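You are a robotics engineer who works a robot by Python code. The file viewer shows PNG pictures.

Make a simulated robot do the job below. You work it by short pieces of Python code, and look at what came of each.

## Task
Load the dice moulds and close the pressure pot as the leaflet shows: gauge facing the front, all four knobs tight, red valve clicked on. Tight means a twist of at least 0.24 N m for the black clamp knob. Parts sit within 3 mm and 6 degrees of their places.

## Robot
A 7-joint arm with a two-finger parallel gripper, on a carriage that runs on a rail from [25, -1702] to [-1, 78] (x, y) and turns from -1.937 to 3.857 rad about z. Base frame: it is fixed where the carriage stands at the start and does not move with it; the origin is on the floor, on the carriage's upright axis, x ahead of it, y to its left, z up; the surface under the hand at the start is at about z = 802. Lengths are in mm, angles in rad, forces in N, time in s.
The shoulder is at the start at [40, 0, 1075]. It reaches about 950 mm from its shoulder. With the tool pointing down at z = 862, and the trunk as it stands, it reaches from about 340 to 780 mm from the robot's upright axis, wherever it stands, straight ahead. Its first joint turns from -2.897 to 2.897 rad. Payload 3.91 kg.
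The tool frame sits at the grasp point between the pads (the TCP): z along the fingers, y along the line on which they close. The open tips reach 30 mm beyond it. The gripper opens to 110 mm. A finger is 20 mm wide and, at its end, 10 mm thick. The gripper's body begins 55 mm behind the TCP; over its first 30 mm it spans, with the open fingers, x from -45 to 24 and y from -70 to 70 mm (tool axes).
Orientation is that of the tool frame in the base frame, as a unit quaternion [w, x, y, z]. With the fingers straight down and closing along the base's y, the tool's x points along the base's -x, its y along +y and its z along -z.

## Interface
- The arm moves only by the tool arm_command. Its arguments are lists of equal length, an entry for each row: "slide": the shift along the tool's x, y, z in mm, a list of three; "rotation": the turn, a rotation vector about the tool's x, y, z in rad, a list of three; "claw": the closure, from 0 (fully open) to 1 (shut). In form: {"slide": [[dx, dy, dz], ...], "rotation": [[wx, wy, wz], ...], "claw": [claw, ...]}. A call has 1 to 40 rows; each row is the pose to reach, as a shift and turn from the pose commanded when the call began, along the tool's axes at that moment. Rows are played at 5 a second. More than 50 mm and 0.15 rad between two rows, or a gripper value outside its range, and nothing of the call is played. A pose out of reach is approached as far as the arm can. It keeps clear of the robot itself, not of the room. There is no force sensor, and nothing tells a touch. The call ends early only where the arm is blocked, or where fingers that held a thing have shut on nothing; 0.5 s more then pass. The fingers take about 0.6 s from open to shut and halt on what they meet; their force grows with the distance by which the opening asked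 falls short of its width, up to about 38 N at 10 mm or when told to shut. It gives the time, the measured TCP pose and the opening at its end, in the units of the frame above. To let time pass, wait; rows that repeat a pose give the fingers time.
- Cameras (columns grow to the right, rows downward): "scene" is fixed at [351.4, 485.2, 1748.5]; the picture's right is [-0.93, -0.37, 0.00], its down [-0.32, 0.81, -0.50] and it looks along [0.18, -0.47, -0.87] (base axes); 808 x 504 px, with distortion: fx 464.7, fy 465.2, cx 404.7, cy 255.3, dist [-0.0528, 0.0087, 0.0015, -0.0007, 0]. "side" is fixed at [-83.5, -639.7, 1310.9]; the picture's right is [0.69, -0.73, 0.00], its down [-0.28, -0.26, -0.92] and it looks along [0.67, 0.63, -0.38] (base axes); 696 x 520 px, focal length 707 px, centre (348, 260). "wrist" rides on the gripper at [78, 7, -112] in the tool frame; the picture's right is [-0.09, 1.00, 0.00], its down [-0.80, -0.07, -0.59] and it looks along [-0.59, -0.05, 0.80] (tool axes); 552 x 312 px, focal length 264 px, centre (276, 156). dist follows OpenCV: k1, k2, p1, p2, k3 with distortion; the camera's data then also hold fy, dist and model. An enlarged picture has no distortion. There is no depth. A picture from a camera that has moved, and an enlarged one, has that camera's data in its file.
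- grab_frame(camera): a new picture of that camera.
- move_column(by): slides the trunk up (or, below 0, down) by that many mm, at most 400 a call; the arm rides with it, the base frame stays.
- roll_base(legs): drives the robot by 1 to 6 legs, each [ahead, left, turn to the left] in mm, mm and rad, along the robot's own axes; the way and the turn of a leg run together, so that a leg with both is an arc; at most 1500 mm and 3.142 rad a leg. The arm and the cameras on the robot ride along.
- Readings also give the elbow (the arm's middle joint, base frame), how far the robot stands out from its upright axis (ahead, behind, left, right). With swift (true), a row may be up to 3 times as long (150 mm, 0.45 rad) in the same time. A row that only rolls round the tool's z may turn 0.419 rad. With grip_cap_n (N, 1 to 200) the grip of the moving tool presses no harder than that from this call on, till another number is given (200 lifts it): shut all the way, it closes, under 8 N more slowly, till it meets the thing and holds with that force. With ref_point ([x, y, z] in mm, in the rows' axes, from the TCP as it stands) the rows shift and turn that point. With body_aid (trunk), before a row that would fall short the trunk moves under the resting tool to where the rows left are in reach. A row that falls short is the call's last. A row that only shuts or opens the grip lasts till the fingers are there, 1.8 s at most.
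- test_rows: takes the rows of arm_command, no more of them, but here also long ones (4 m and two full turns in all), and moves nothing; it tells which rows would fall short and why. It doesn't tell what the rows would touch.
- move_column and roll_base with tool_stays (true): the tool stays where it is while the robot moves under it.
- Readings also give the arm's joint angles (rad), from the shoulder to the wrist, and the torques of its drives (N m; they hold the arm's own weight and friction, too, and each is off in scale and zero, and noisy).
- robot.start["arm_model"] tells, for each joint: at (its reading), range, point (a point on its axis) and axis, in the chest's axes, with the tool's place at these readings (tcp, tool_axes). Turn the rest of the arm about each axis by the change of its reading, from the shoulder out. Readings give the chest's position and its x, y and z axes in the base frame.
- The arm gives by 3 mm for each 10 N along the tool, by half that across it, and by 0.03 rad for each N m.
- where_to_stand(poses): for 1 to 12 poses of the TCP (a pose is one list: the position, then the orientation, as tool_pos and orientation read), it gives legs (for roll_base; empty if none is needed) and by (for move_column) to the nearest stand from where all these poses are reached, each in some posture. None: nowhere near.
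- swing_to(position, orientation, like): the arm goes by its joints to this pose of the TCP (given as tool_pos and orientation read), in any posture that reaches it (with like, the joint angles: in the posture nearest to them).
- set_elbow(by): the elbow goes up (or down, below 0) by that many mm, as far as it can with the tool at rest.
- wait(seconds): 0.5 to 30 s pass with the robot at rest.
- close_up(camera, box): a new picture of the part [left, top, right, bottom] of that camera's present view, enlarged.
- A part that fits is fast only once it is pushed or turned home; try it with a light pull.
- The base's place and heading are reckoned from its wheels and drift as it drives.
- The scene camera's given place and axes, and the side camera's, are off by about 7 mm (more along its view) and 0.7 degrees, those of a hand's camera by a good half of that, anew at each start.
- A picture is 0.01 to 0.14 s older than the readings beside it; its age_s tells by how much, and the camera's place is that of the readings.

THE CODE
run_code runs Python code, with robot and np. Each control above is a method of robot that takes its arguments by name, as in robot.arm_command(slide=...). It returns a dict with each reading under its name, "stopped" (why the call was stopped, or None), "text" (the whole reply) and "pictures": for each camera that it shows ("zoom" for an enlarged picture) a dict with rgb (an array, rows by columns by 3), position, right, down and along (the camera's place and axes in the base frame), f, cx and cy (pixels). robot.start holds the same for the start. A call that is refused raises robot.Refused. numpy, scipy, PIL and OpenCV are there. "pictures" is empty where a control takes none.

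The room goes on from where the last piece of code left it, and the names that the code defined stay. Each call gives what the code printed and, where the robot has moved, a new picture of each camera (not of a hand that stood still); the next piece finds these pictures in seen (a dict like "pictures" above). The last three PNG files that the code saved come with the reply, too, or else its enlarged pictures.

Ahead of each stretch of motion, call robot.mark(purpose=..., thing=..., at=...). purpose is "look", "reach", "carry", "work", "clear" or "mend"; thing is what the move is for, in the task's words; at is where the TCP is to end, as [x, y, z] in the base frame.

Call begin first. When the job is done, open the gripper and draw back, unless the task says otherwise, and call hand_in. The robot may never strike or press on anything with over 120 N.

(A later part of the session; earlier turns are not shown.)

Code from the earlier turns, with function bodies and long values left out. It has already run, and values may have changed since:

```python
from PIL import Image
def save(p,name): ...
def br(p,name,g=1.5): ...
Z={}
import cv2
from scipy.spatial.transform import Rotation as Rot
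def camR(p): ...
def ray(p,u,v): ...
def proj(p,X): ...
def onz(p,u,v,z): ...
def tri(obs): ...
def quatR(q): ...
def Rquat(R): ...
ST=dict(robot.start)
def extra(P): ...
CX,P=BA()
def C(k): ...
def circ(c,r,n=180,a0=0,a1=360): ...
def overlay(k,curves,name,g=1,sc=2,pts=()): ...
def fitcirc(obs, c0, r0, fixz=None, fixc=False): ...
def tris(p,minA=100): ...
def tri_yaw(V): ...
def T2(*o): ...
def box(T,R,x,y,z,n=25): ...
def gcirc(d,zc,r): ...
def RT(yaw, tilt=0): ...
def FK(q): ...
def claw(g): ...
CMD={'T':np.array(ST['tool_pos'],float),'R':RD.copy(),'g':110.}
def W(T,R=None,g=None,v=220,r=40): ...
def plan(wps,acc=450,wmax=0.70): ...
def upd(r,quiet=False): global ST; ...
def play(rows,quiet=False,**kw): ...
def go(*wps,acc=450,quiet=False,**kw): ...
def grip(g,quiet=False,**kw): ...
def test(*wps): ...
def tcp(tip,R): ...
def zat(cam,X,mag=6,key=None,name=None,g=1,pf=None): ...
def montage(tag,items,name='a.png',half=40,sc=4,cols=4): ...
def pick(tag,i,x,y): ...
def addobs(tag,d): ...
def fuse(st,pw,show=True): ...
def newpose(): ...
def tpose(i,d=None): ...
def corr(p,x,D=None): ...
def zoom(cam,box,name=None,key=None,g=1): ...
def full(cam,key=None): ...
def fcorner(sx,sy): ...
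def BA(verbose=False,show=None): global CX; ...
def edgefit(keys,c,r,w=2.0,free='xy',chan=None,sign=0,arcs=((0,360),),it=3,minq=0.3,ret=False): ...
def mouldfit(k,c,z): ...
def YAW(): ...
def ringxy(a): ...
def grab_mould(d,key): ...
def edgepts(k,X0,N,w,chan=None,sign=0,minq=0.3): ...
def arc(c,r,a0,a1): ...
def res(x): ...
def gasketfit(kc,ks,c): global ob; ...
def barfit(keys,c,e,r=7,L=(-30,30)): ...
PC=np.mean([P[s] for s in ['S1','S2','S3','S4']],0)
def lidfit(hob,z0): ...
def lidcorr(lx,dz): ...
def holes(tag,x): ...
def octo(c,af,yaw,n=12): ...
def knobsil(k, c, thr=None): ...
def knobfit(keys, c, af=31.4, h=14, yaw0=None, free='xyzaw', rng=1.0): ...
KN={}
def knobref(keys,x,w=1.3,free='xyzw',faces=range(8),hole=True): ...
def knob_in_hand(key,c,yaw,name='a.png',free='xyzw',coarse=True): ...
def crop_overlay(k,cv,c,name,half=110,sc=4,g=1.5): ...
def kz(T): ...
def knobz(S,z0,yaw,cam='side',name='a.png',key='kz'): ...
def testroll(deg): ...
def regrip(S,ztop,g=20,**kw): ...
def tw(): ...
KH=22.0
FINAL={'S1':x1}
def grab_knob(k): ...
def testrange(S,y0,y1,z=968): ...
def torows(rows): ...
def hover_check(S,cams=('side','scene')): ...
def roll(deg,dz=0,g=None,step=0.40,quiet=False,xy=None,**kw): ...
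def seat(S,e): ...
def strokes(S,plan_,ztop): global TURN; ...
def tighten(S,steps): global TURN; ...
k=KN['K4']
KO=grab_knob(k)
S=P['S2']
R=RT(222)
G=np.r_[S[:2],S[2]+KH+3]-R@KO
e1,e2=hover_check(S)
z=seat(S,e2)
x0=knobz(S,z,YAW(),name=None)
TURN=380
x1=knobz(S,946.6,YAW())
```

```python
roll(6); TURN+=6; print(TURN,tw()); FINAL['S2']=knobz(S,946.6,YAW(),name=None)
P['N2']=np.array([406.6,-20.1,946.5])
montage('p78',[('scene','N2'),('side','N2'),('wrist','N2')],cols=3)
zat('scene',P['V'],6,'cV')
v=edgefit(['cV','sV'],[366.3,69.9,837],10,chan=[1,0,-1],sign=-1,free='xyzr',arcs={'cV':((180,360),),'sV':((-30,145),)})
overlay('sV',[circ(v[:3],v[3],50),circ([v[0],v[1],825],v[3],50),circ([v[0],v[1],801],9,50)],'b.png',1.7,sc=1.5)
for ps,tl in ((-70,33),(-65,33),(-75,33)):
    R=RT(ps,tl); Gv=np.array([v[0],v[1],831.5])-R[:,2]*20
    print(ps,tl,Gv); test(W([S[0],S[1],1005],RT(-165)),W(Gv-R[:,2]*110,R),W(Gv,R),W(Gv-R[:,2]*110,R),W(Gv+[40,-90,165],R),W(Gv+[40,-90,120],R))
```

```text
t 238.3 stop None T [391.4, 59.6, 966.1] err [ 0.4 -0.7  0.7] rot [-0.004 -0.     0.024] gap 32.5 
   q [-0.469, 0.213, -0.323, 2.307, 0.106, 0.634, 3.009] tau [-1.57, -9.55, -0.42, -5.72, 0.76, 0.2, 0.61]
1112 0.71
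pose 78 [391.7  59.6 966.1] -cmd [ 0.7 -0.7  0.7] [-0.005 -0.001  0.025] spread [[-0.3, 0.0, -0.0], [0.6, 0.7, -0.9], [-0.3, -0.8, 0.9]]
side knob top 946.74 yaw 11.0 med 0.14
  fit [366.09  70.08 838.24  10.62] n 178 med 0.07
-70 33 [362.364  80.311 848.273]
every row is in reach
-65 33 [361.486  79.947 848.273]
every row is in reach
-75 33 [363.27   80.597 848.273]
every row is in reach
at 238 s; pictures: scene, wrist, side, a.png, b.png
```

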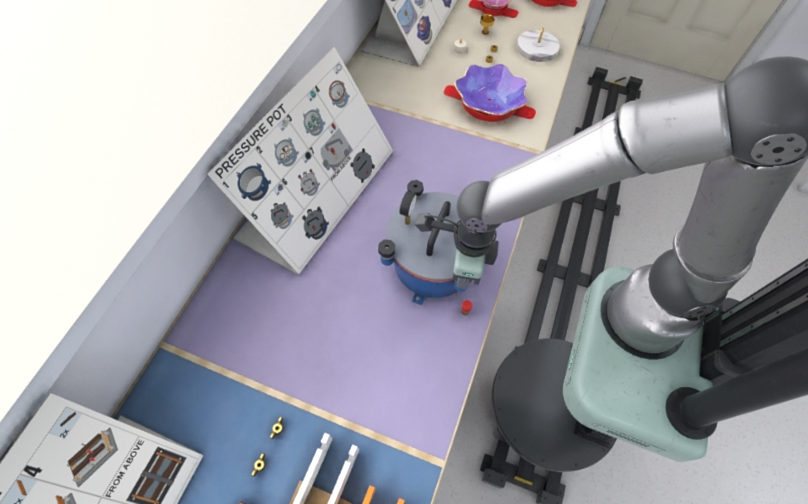

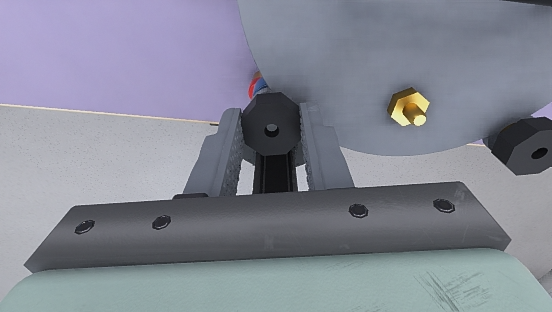

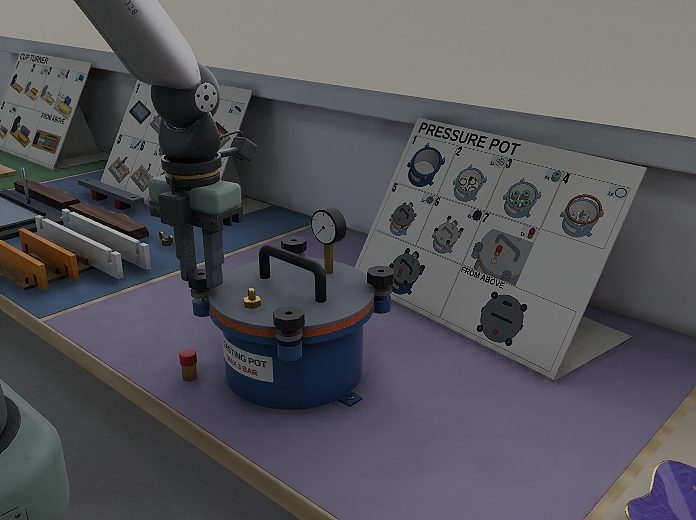

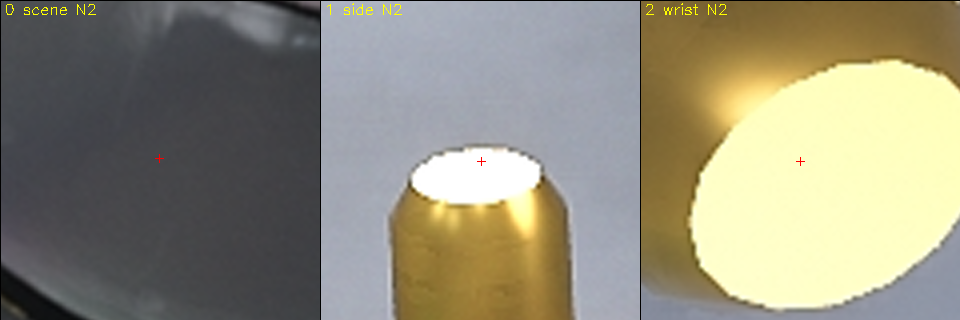

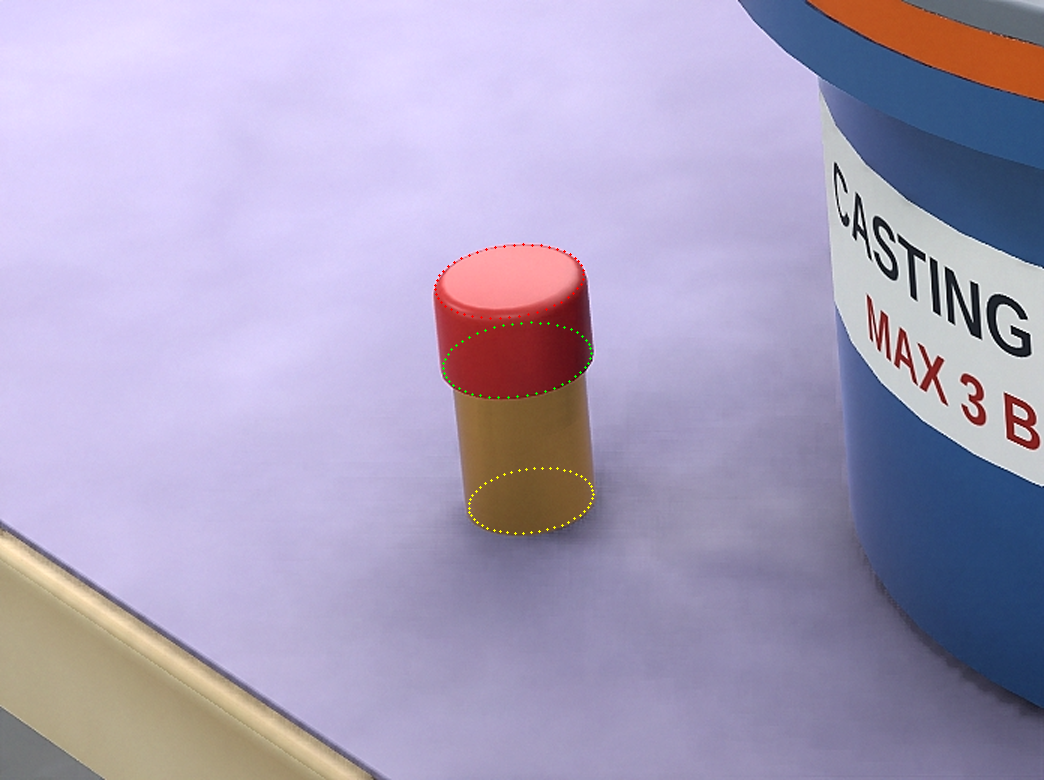

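```python
def cloud(x,y,z,st=4):
    g=[np.linspace(a,b,max(2,int(abs(b-a)/st)+1)) for a,b in (x,y,z)]; return np.stack(np.meshgrid(*g),-1).reshape(-1,3)
def hand(g):
    h=g/2
    return np.vstack([cloud((-20,24),(-56,56),(-55,-103),5),cloud((-45,-20),(-16,16),(-59,-97)),cloud((-42,42),(-42,42),(-103,-240),10),cloud((65,115),(-12,26),(-108,-160),8)]+[c for s in (1,-1) for c in (cloud((-10,10),(s*h,s*(h+11)),(30,0)),cloud((-12,12),(s*h,s*(h+17)),(0,-55)))])
CYL=[(PC[:2],93,800,902),(PC[:2],106.5,902,925)]+[(P[s][:2],15.5,893,925) for s in ('S1','S2','S3','S4')]+[(P[s][:2],18,932,947) for s in ('S1','S2','S3','S4')]+[(PC[:2]+[0,y],8,925,974) for y in range(-54,55,9)]+[(PC[:2]+[68,1],26,925,1017)]
def clear(rows,extra=None):
    out=[]
    for r in rows:
        H=hand(r['g']); H=H if extra is None else np.vstack([H,extra]); X=r['T']+H@r['R'].T; d=(X[:,2]-801).min()
        for c,rad,z0,z1 in CYL:
            d=min(d,np.hypot(np.maximum(np.linalg.norm(X[:,:2]-c,axis=1)-rad,0),np.maximum(np.maximum(z0-X[:,2],X[:,2]-z1),0)).min())
        out.append(d)
    return np.array(out).round(0)
R=RT(-68,34); Gv=np.array([366.2,70.0,831.5])-R[:,2]*20
g_=CMD['g']; CMD['g']=47
rows=plan([W([S[0],S[1],1005],RT(-166),g=47,v=140,r=18),W([365,135,990],RT(-115,16),g=44,r=35),W(Gv-R[:,2]*95,R,g=38,r=35),W(Gv-R[:,2]*30,v=90)])
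CMD['g']=g_
cl=clear(rows+[dict(T=Gv-R[:,2]*d,R=R,g=38) for d in (20,10,0)]); print(cl)
assert cl.min()>=5
robot.mark(purpose='clear',thing='black clamp knob',at=[S[0],S[1],1000])
grip(47,quiet=True)
robot.mark(purpose='reach',thing='red valve',at=list(Gv))
play(rows)
T,Rt=tpose(newpose())
zoom('wrist',[186,20,356,116],None,'wV')
overlay('wV',[circ(v[:3],v[3],50),circ([v[0],v[1],825],v[3],50),circ([v[0],v[1],801],9,50)],'a.png',1.2,sc=1.5)
zat('side',[366,70,890],3,'sV2','b.png',1.7)
montage('p79',[('scene','N2'),('side','N2')],'c.png',cols=2)
```

```text
[ 6. 18. 26. 24. 22. 20. 20. 22. 27. 29. 29. 31. 33. 37. 39. 30. 27. 26. 24. 18. 13. 10.]
t 243.2 stop None T [355.0, 97.1, 873.6] err [-0.7  1.2  0.6] rot [ 0.004  0.003 -0.001] gap 38.5 
   q [-0.852, 0.534, -0.234, 2.395, -0.901, 0.588, 2.677] tau [-1.17, -12.82, -1.16, -4.12, -0.22, 0.39, -0.07]
pose 79 [354.6  96.6 873.2] -cmd [-1.1  0.7  0.2] [ 0.002  0.003 -0.002] spread [[0.4, 0.5, 0.4], [0.4, 1.0, -0.8], [-0.8, -1.5, 0.4]]
at 243 s; pictures: scene, wrist, side, a.png, b.png, c.png
```

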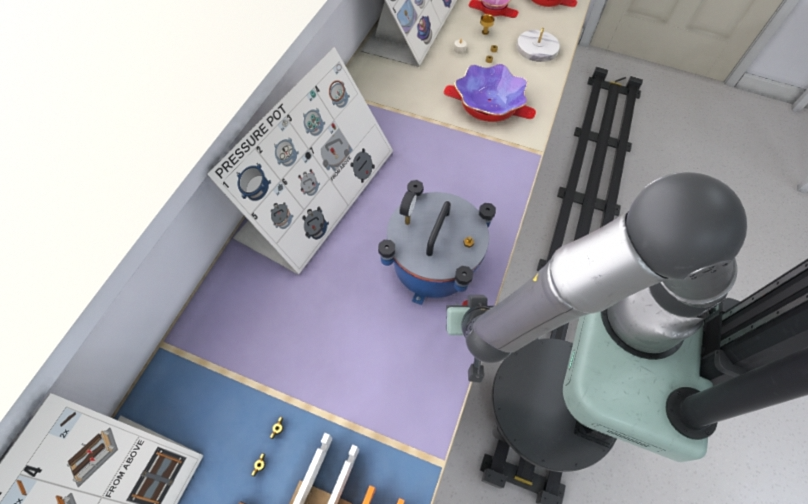

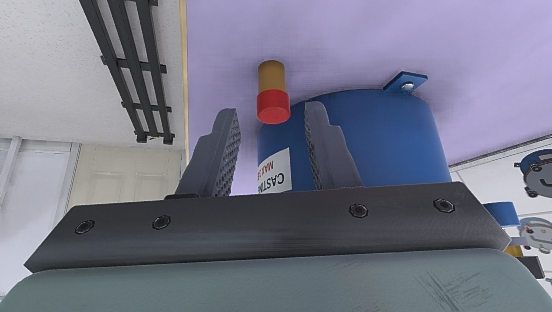

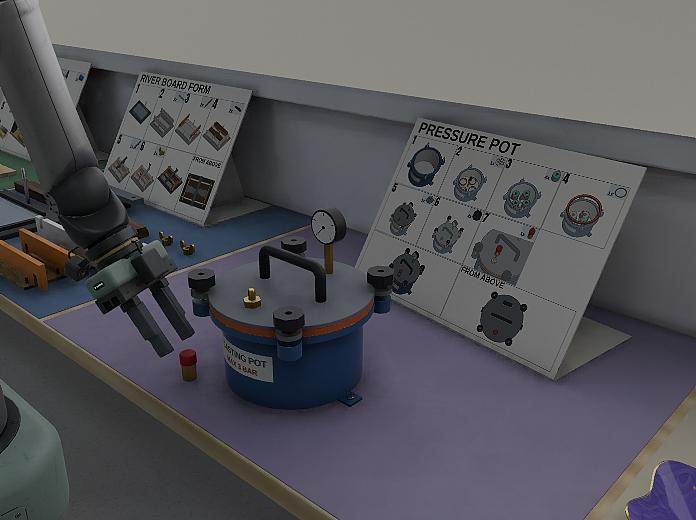

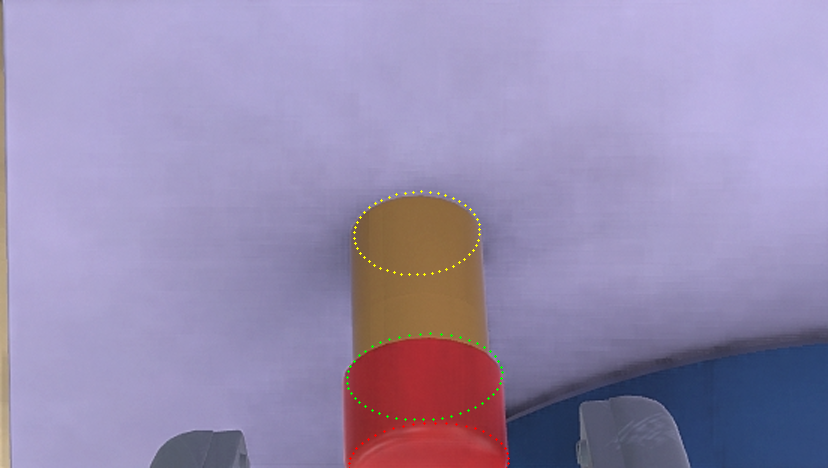

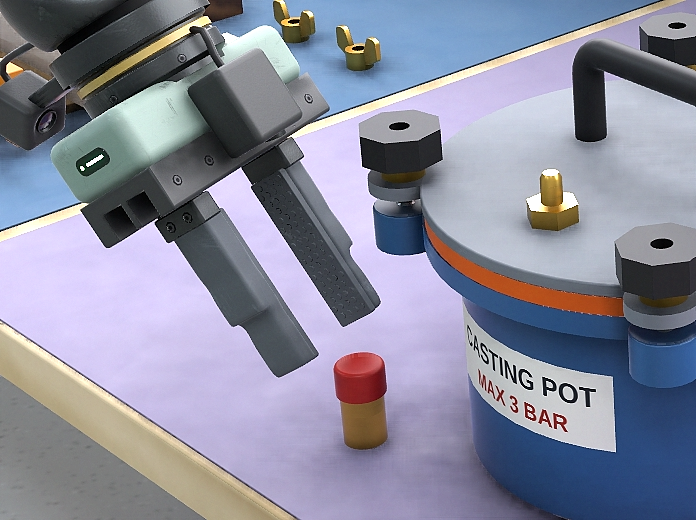

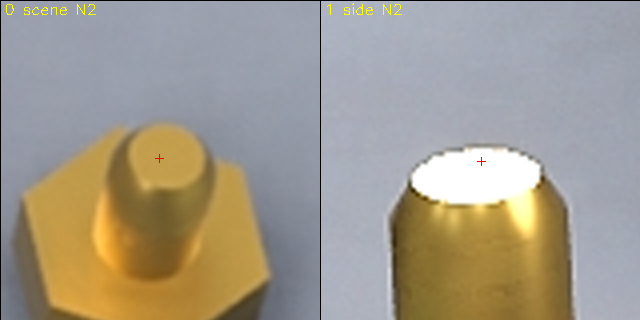

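```python
a=pick('p79',0,165,156); b=pick('p79',1,477,176)
NP,e=T2((a[0],a[2],a[3]),(b[0],b[2],b[3])); print(NP,e)
go(W(Gv+[0.9,-0.4,0],v=55))
play([dict(T=CMD['T'],R=R,g=29),dict(T=CMD['T'],R=R,g=0)])
T,Rt=tpose(newpose()); assert 18<ST['finger_gap']<23
zoom('wrist',[196,50,346,135],'c.png','wV2')
zat('side',[366,70,820],6,'sV3')
vb=np.array([366.1,70.0,801.]); VO=Rt.T@(vb-T); VO[1]=0; VA=Rt.T@[0,0,1.]; print(VO)
G=NP+[0,0,3.5]-R@VO
ex_=np.vstack([VO+VA*h+circ([0,0,0],11,12)@Rt for h in (0,12,25,38)])
rows=plan([W(CMD['T']-R[:,2]*75,v=110,r=25),W([338,105,1020],r=35),W([G[0],G[1],1022],r=22),W(G,v=60)])
cl=clear(rows,ex_); print(cl); assert cl[2:].min()>=8
robot.mark(purpose='carry',thing='red valve',at=list(G-[0,0,17]))
play(rows)
T,Rt=tpose(newpose()); b=T+Rt@VO; print(b-NP)
def vcv(b): return [circ(b,9.3,40),circ(b+[0,0,24],10.7,40),circ(b+[0,0,37.2],10.6,40)]
for cam,nm in (('side','a.png'),('scene','b.png')):
    zat(cam,NP+[0,0,15],6,'h'+cam); crop_overlay('h'+cam,vcv(b),b+[0,0,8],nm,170 if cam=='side' else 90,2 if cam=='side' else 4)
zoom('wrist',[196,30,346,115],None,'wV3'); overlay('wV3',vcv(b)+[circ(NP,3,20),circ(NP-[0,0,14],4.3,30)],'c.png',1.1,sc=1.5)
```

```text
[406.1 -20.6 946.1] [0.2, 0.2]
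t 244.5 stop None T [362.8, 80.1, 847.7] err [-0.1  0.1 -0.4] rot [0.004 0.004 0.   ] gap 38.5 
   q [-0.852, 0.618, -0.288, 2.393, -0.983, 0.497, 2.742] tau [-1.26, -14.69, -1.71, -3.12, -0.19, 0.44, -0.08]
t 245.4 stop None T [362.7, 80.1, 847.6] err [-0.2  0.1 -0.5] rot [ 0.004  0.003 -0.001] gap 20.0 
   q [-0.852, 0.618, -0.288, 2.393, -0.983, 0.497, 2.742] tau [-0.49, -14.21, -1.29, -3.35, -0.15, 0.55, -0.05]
pose 80 [362.6  80.6 847.6] -cmd [-0.3  0.7 -0.5] [ 0.003  0.003 -0.001] spread [[0.1, -0.5, 0.0], [0.3, 1.3, -0.9], [-0.5, -0.8, 0.9]]
[16.607  0.    44.927]
[ 8. 23. 26. 27. 29. 26. 29. 28. 27. 35. 48. 32. 25.]
t 248.4 stop None T [402.6, -11.1, 994.3] err [ 0.8 -1.  -1.8] rot [-0.002 -0.001 -0.001] gap 20.0 
   q [-0.614, 0.18, -0.347, 2.381, -0.866, 0.726, 2.166] tau [-0.39, -10.25, -0.59, -6.47, -0.35, 0.17, -0.17]
pose 81 [402.2 -11.2 994.9] -cmd [ 0.4 -1.1 -1.2] [-0.002  0.    -0.002] spread [[0.4, 0.1, -0.6], [0.2, 1.3, -0.5], [-0.6, -1.4, 1.1]]
[ 0.339 -1.219  2.287]
at 248 s; pictures: scene, wrist, side, a.png, b.png, c.png
```

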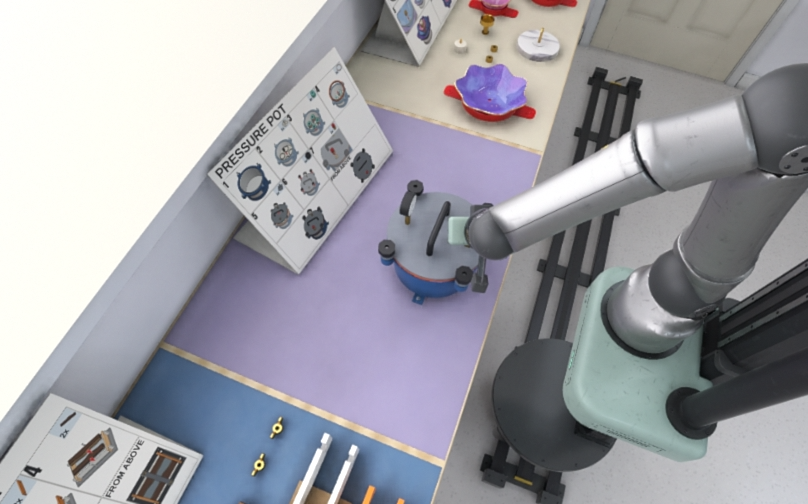

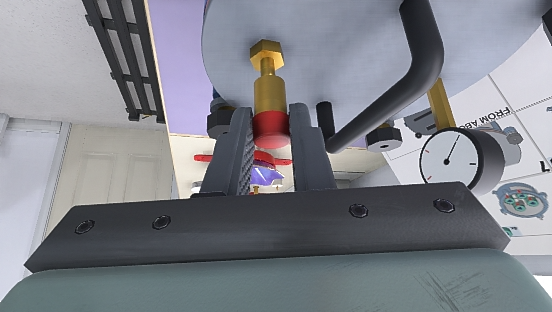

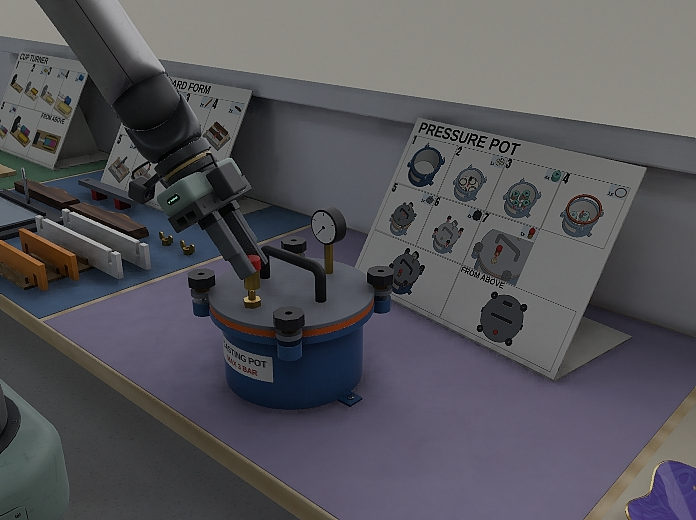

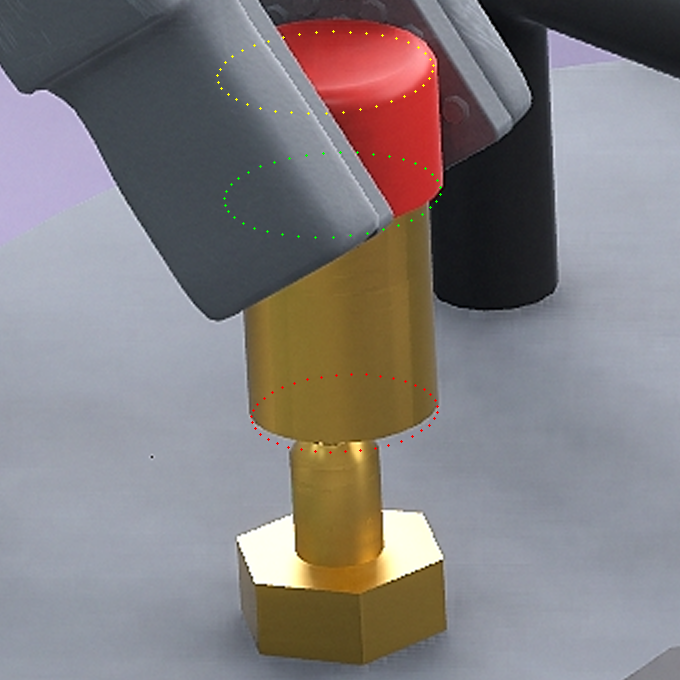

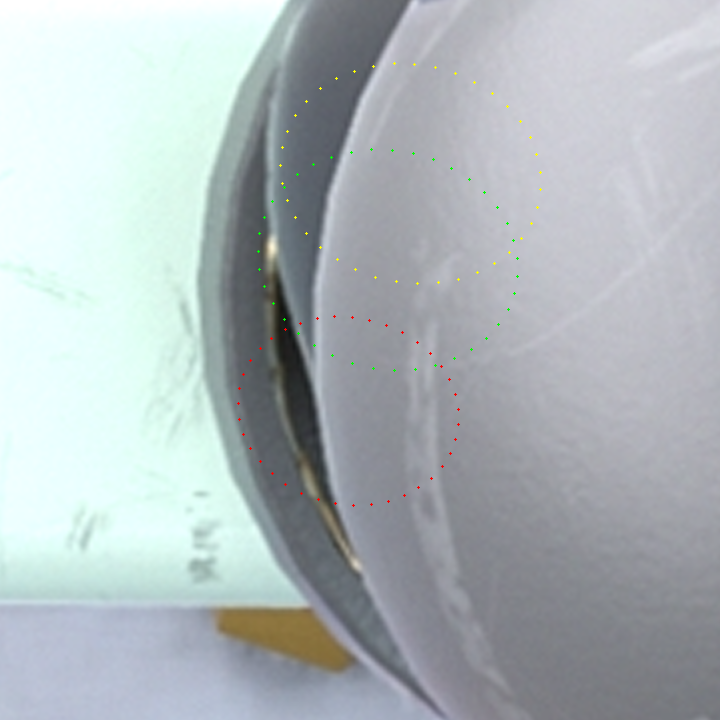

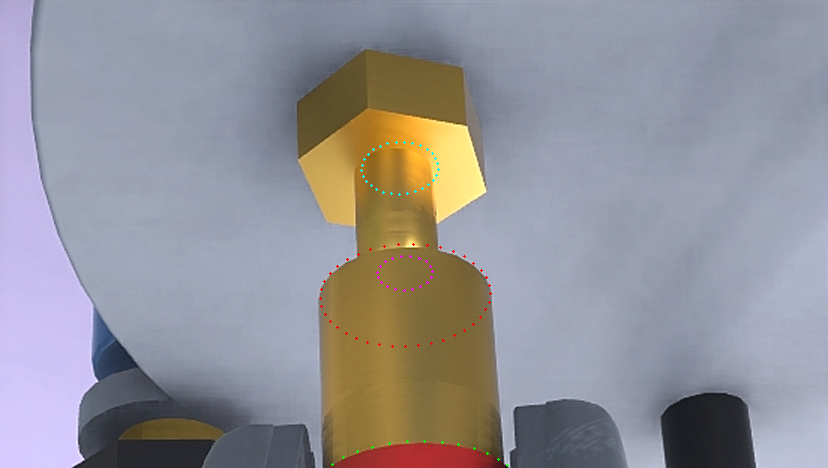

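```python
def jac(q):
    q=np.array(q); p0,R0_=FK(q); J=[]
    for i in range(7):
        d=np.zeros(7); d[i]=1e-4; p,Rr=FK(q+d); J.append(np.r_[(p-p0)/1e-4/1000,Rot.from_matrix(Rr@R0_.T).as_rotvec()/1e-4])
    return np.array(J)
tau0=np.array(ST['joint torques'])
def push(): return np.linalg.lstsq(jac(ST['joint angles'])[:,:3],np.array(ST['joint torques'])-tau0,rcond=None)[0].round(1)
xy=CMD['T'][:2]+[-0.7,0.45]; z0=CMD['T'][2]
robot.mark(purpose='work',thing='red valve',at=[xy[0],xy[1],z0-17])
go(W([*xy,z0-2],v=10,r=0.5),W([*xy,z0-17],v=20))
T,Rt=tpose(newpose()); b=T+Rt@VO; print(b-NP,push())
zat('side',NP+[0,0,10],6,'hs','a.png',1.6); zoom('wrist',[196,30,346,115],'b.png','wV4')
```

```text
t 249.7 stop None T [401.0, -10.4, 982.6] err [-0.1 -0.8  3.5] rot [-0.008 -0.004 -0.002] gap 20.0 
   q [-0.621, 0.215, -0.349, 2.391, -0.895, 0.698, 2.217] tau [-1.47, -6.26, 0.42, -3.87, 0.3, -0.78, -0.06]
pose 82 [401.3 -10.3 982.7] -cmd [ 0.2 -0.7  3.6] [-0.008 -0.003 -0.003] spread [[-0.3, -0.1, -0.1], [0.8, 1.0, -0.8], [-0.5, -0.9, 1.0]]
[-0.387 -0.621 -9.815] [  0.5   1.7 -13.6]
at 250 s; pictures: scene, wrist, side, a.png, b.png
```

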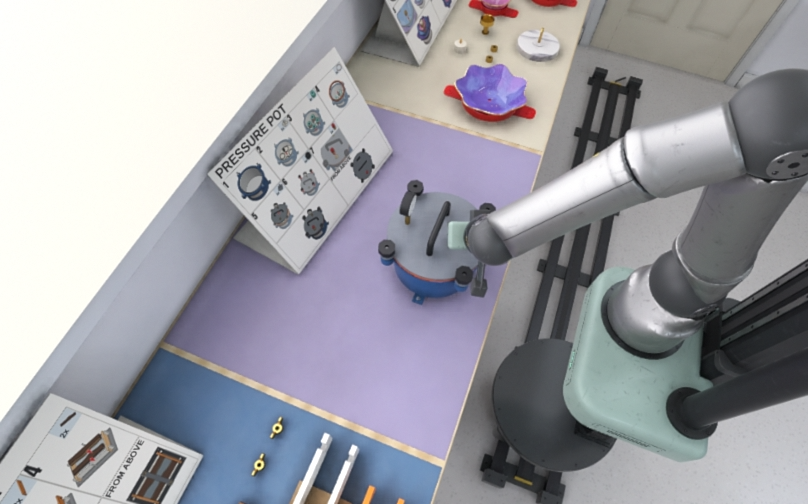

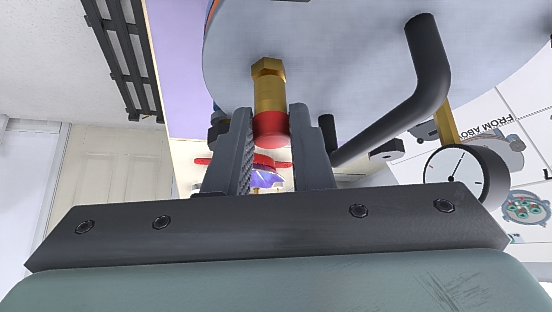

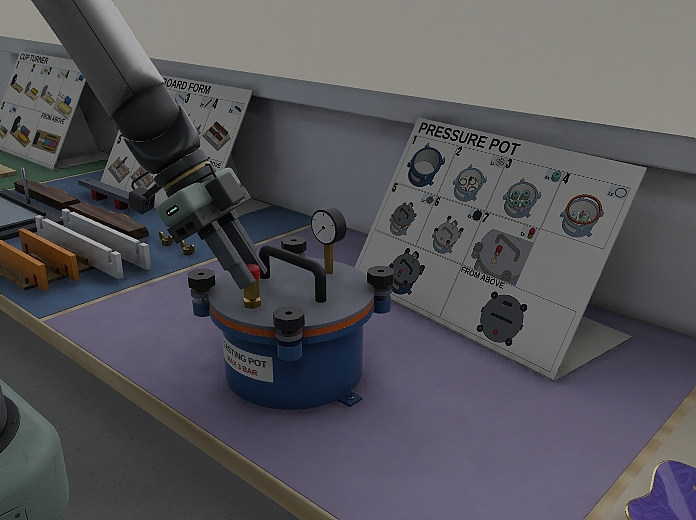

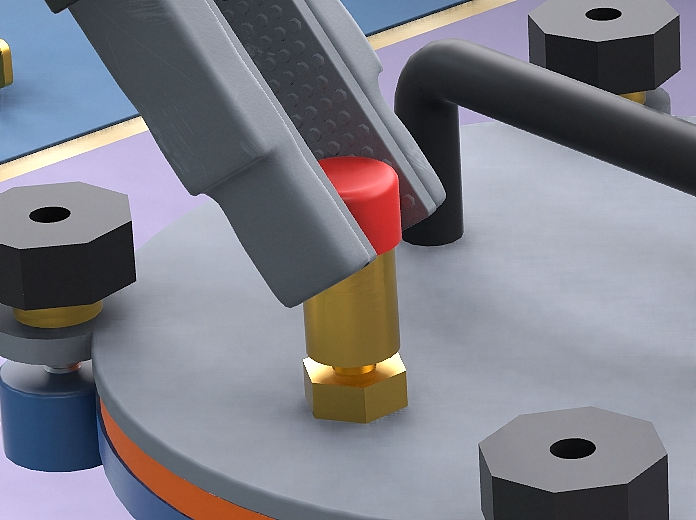

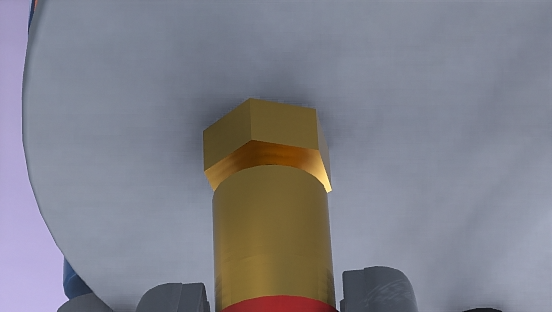

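```python
go(W([xy[0],xy[1]+0.3,z0-24],v=15))
T,Rt=tpose(newpose()); b=T+Rt@VO; print(b-NP,push())
zat('side',NP+[0,0,10],6,'hs2','a.png',1.6); zoom('wrist',[196,30,346,115],'b.png','wV5')
```

```text
t 250.6 stop None T [400.4, -9.7, 979.0] err [-0.7 -0.4  6.9] rot [-0.013 -0.006 -0.001] gap 20.1 
   q [-0.627, 0.229, -0.351, 2.395, -0.911, 0.688, 2.241] tau [-2.56, -4.21, 1.29, -2.27, 1.01, -1.89, -0.06]
pose 83 [400.7  -9.7 978.9] -cmd [-0.4 -0.4  6.8] [-0.013 -0.006 -0.001] spread [[-0.3, 0.0, 0.1], [0.4, 0.8, -0.2], [-0.0, -0.9, 0.2]]
[ -0.827  -0.273 -13.561] [ -0.    4.  -21.2]
at 251 s; pictures: scene, wrist, side, a.png, b.png
```

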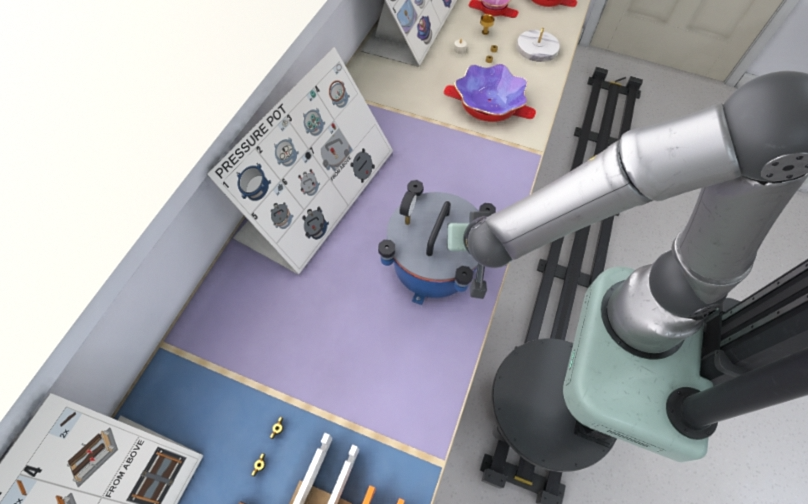

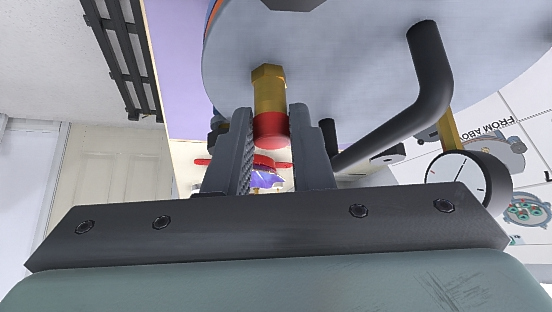

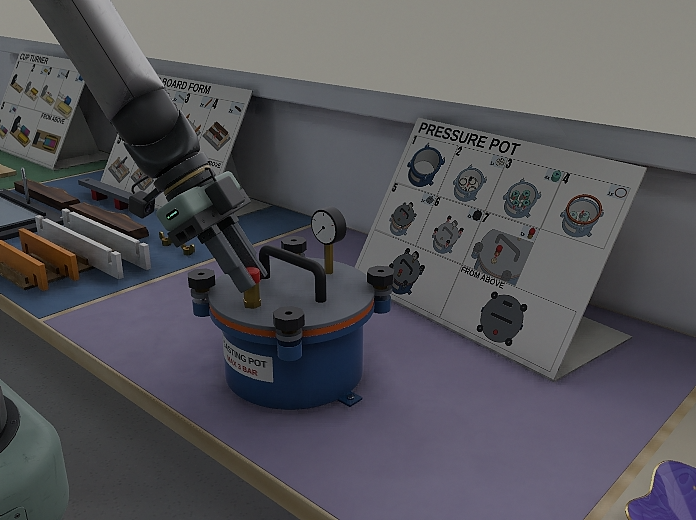

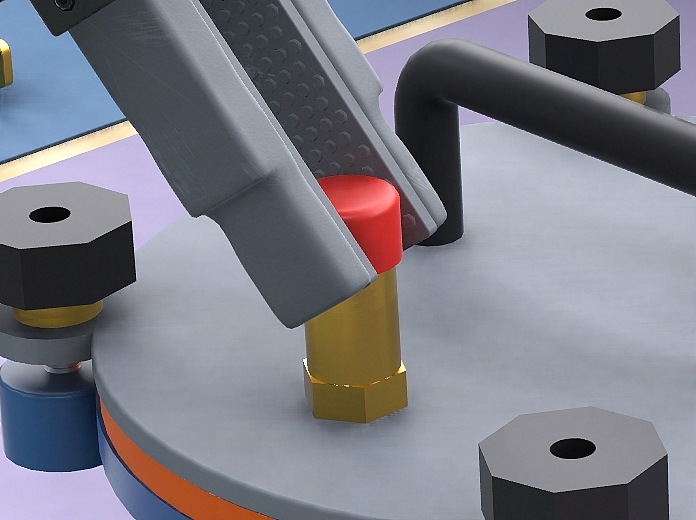

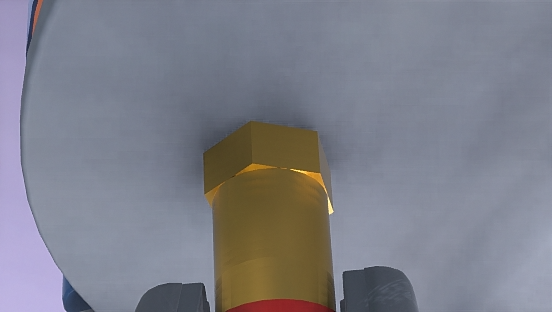

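```python
go(W([xy[0],xy[1],982.3],v=15))
T,Rt=tpose(newpose()); b=T+Rt@VO; print(b-NP,push())
zat('side',NP+[0,0,10],6,'hs3')
im=np.hstack([Z[k]['rgb'][150:440,270:450] for k in ('hs','hs2','hs3')])
Image.fromarray(np.clip(cv2.resize(im,None,fx=2.2,fy=2.2,interpolation=cv2.INTER_CUBIC)*1.7,0,255).astype(np.uint8)).save('a.png')
```

```text
t 251.6 stop None T [401.7, -10.8, 977.1] err [ 0.6 -1.2 -5.2] rot [ 0.001  0.    -0.   ] gap 20.0 
   q [-0.616, 0.218, -0.349, 2.395, -0.892, 0.682, 2.211] tau [-0.39, -13.69, -0.68, -8.87, -1.02, 1.13, -0.15]
pose 84 [401.4 -10.4 978.2] -cmd [ 0.2 -0.8 -4.1] [ 0.002  0.001 -0.   ] spread [[0.3, -0.4, -1.1], [0.4, 0.6, 0.0], [-0.8, -0.2, 1.1]]
[ -0.527  -0.229 -14.446] [-1.1  0.6 12.1]
at 252 s; pictures: scene, wrist, side, a.png
```

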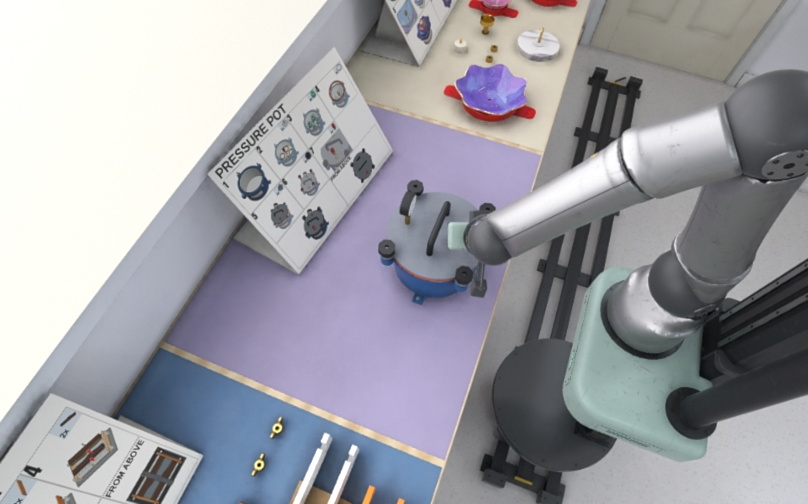

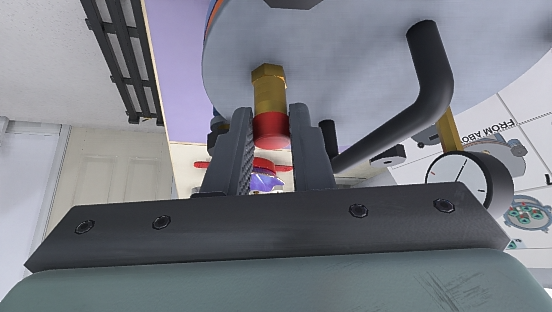

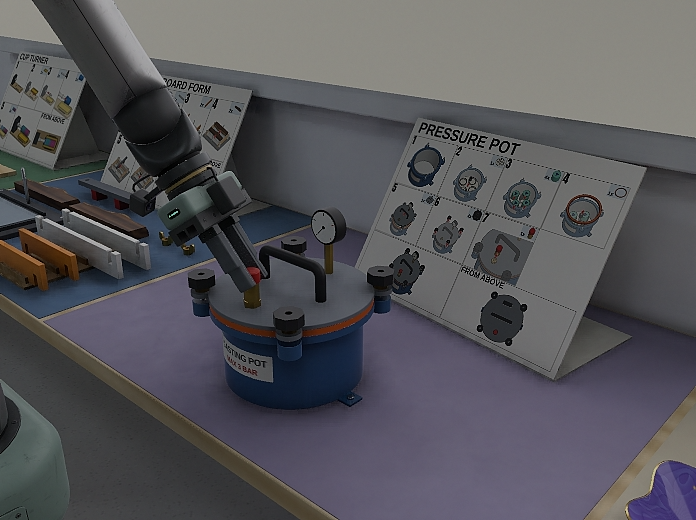

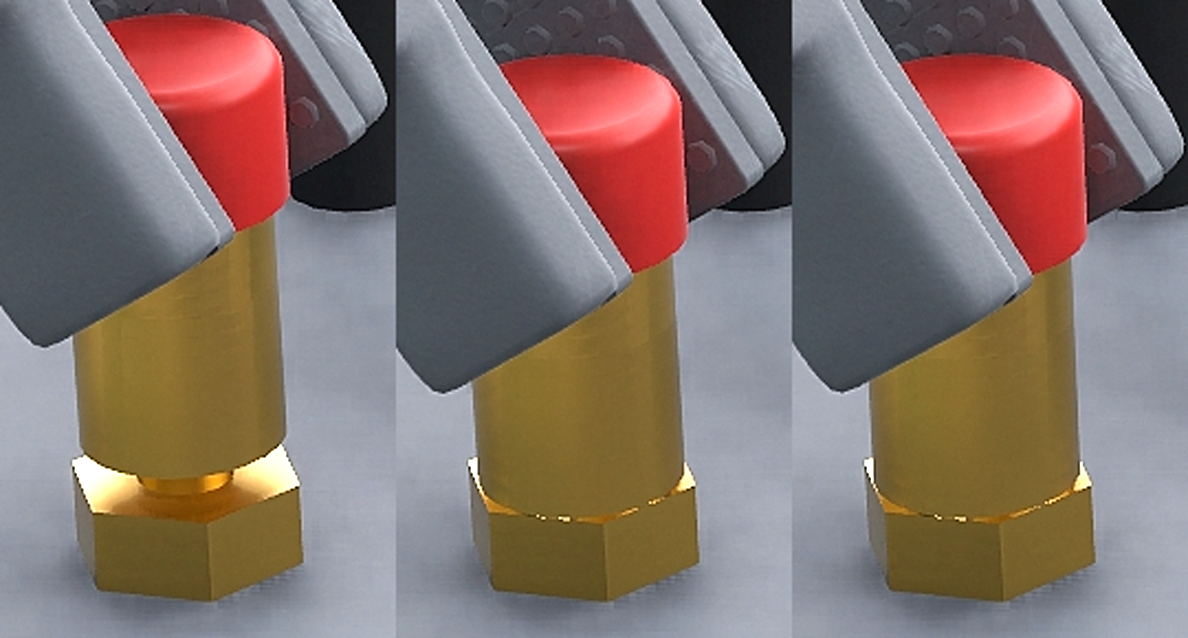

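```python
E=CMD['T']-R[:,2]*170+[25,30,0]
robot.mark(purpose='clear',thing='red valve',at=list(E))
play([dict(T=CMD['T']-[0,0,2],R=R,g=45)],quiet=True)
rows=plan([W(CMD['T']-R[:,2]*55,g=60,v=140,r=25),W(E,g=110)]); print(clear(rows)); play(rows)
for n in ('S1','S2','S3','S4'):
    print(n,'was',round(FINAL[n][4]%45,1),end=' '); knobz(P[n],946.6,FINAL[n][4],name=None)
zat('side',[472,-19,915],2.4,'fs','a.png',1.6); zat('scene',[472,-19,925],3.5,'fc','b.png')
f=full('scene'); d=abs(cv2.GaussianBlur(f['rgb'],(5,5),0).astype(int)-cv2.GaussianBlur(robot.start['pictures']['scene']['rgb'],(5,5),0)).max(2)
Image.fromarray(np.clip(d*4,0,255).astype(np.uint8)).save('c.png')
```

```text
[ 24.  29.  39.  51.  76. 113. 137. 145.]
t 254.4 stop None T [389.6, 107.9, 1124.0] err [-0.9 -0.6  0.8] rot [0.002 0.    0.005] gap 110.2 
   q [-0.773, 0.031, -0.168, 2.103, -0.613, 1.222, 2.068] tau [-0.58, -8.5, -0.24, -8.06, -0.56, 0.22, -0.06]
S1 was 14.8 pose 85 [ 389.7  107.8 1123.4] -cmd [-0.8 -0.7  0.1] [ 0.002 -0.     0.003] spread [[-0.1, 0.1, 0.6], [0.7, 0.3, -0.7], [-0.6, -0.4, 0.1]]
side knob top 946.64 yaw 14.3 med 0.06
S2 was 11.0 side knob top 946.73 yaw 11.1 med 0.11
S3 was 20.0 side knob top 946.69 yaw 20.1 med 0.11
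S4 was 32.0 side knob top 946.63 yaw 31.7 med 0.07
at 254 s; pictures: scene, wrist, side, a.png, b.png, c.png
```

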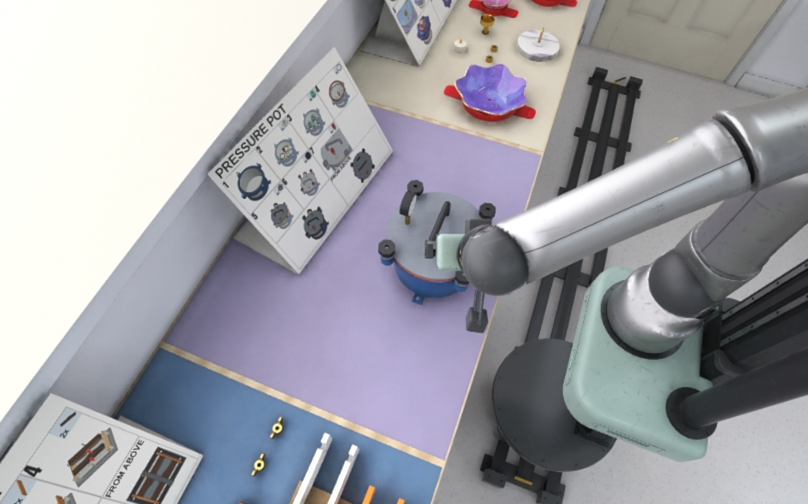

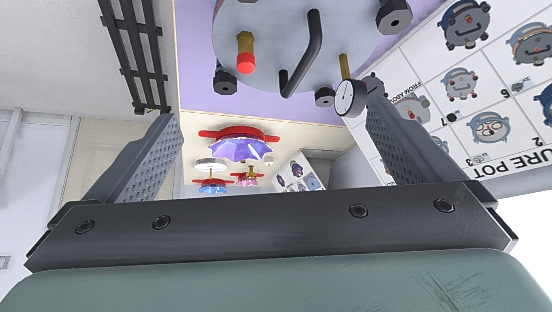

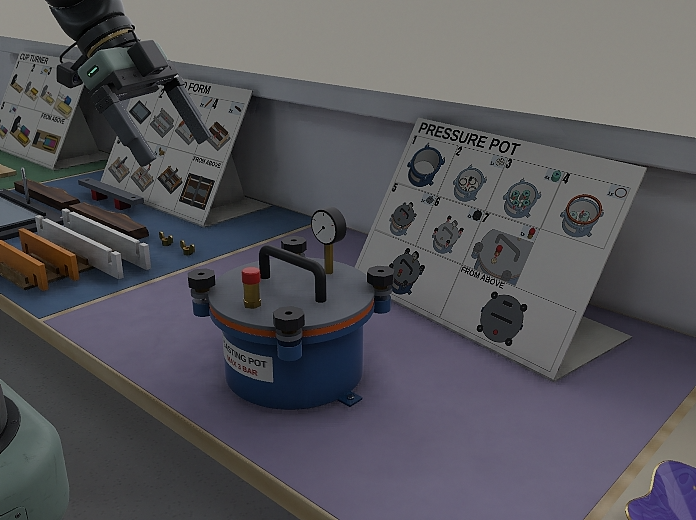

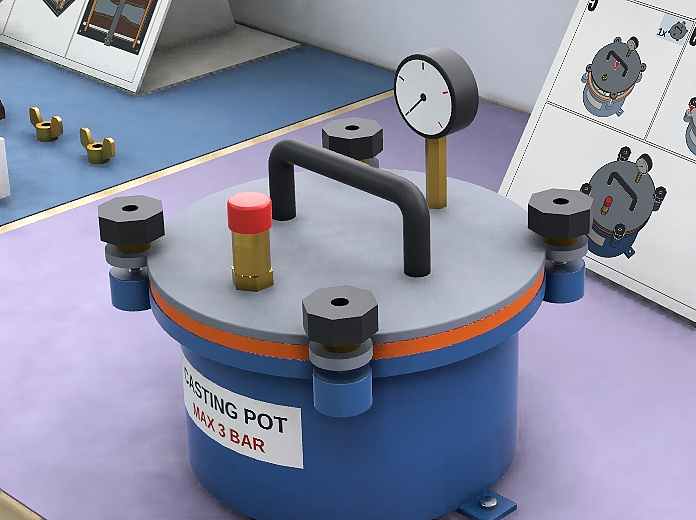

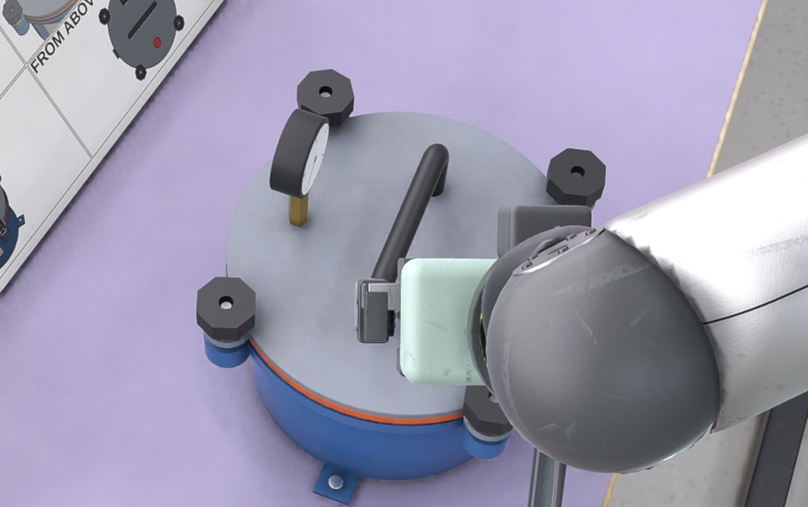

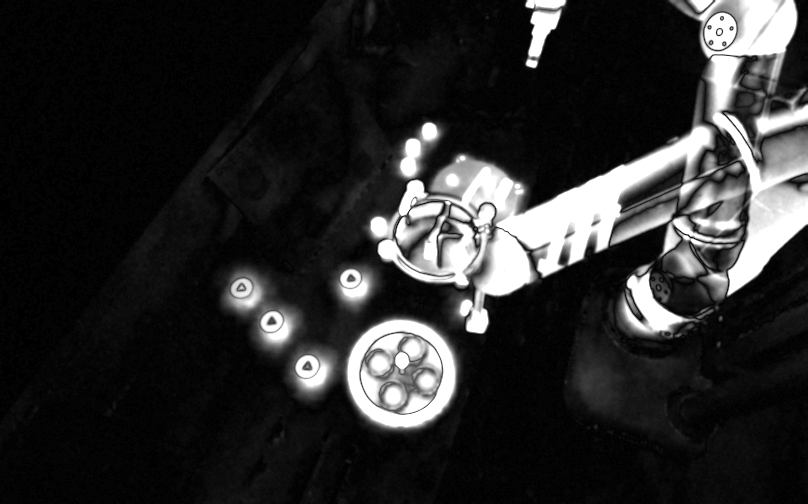

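Request:
hand_in()

```text
Handed in.
```

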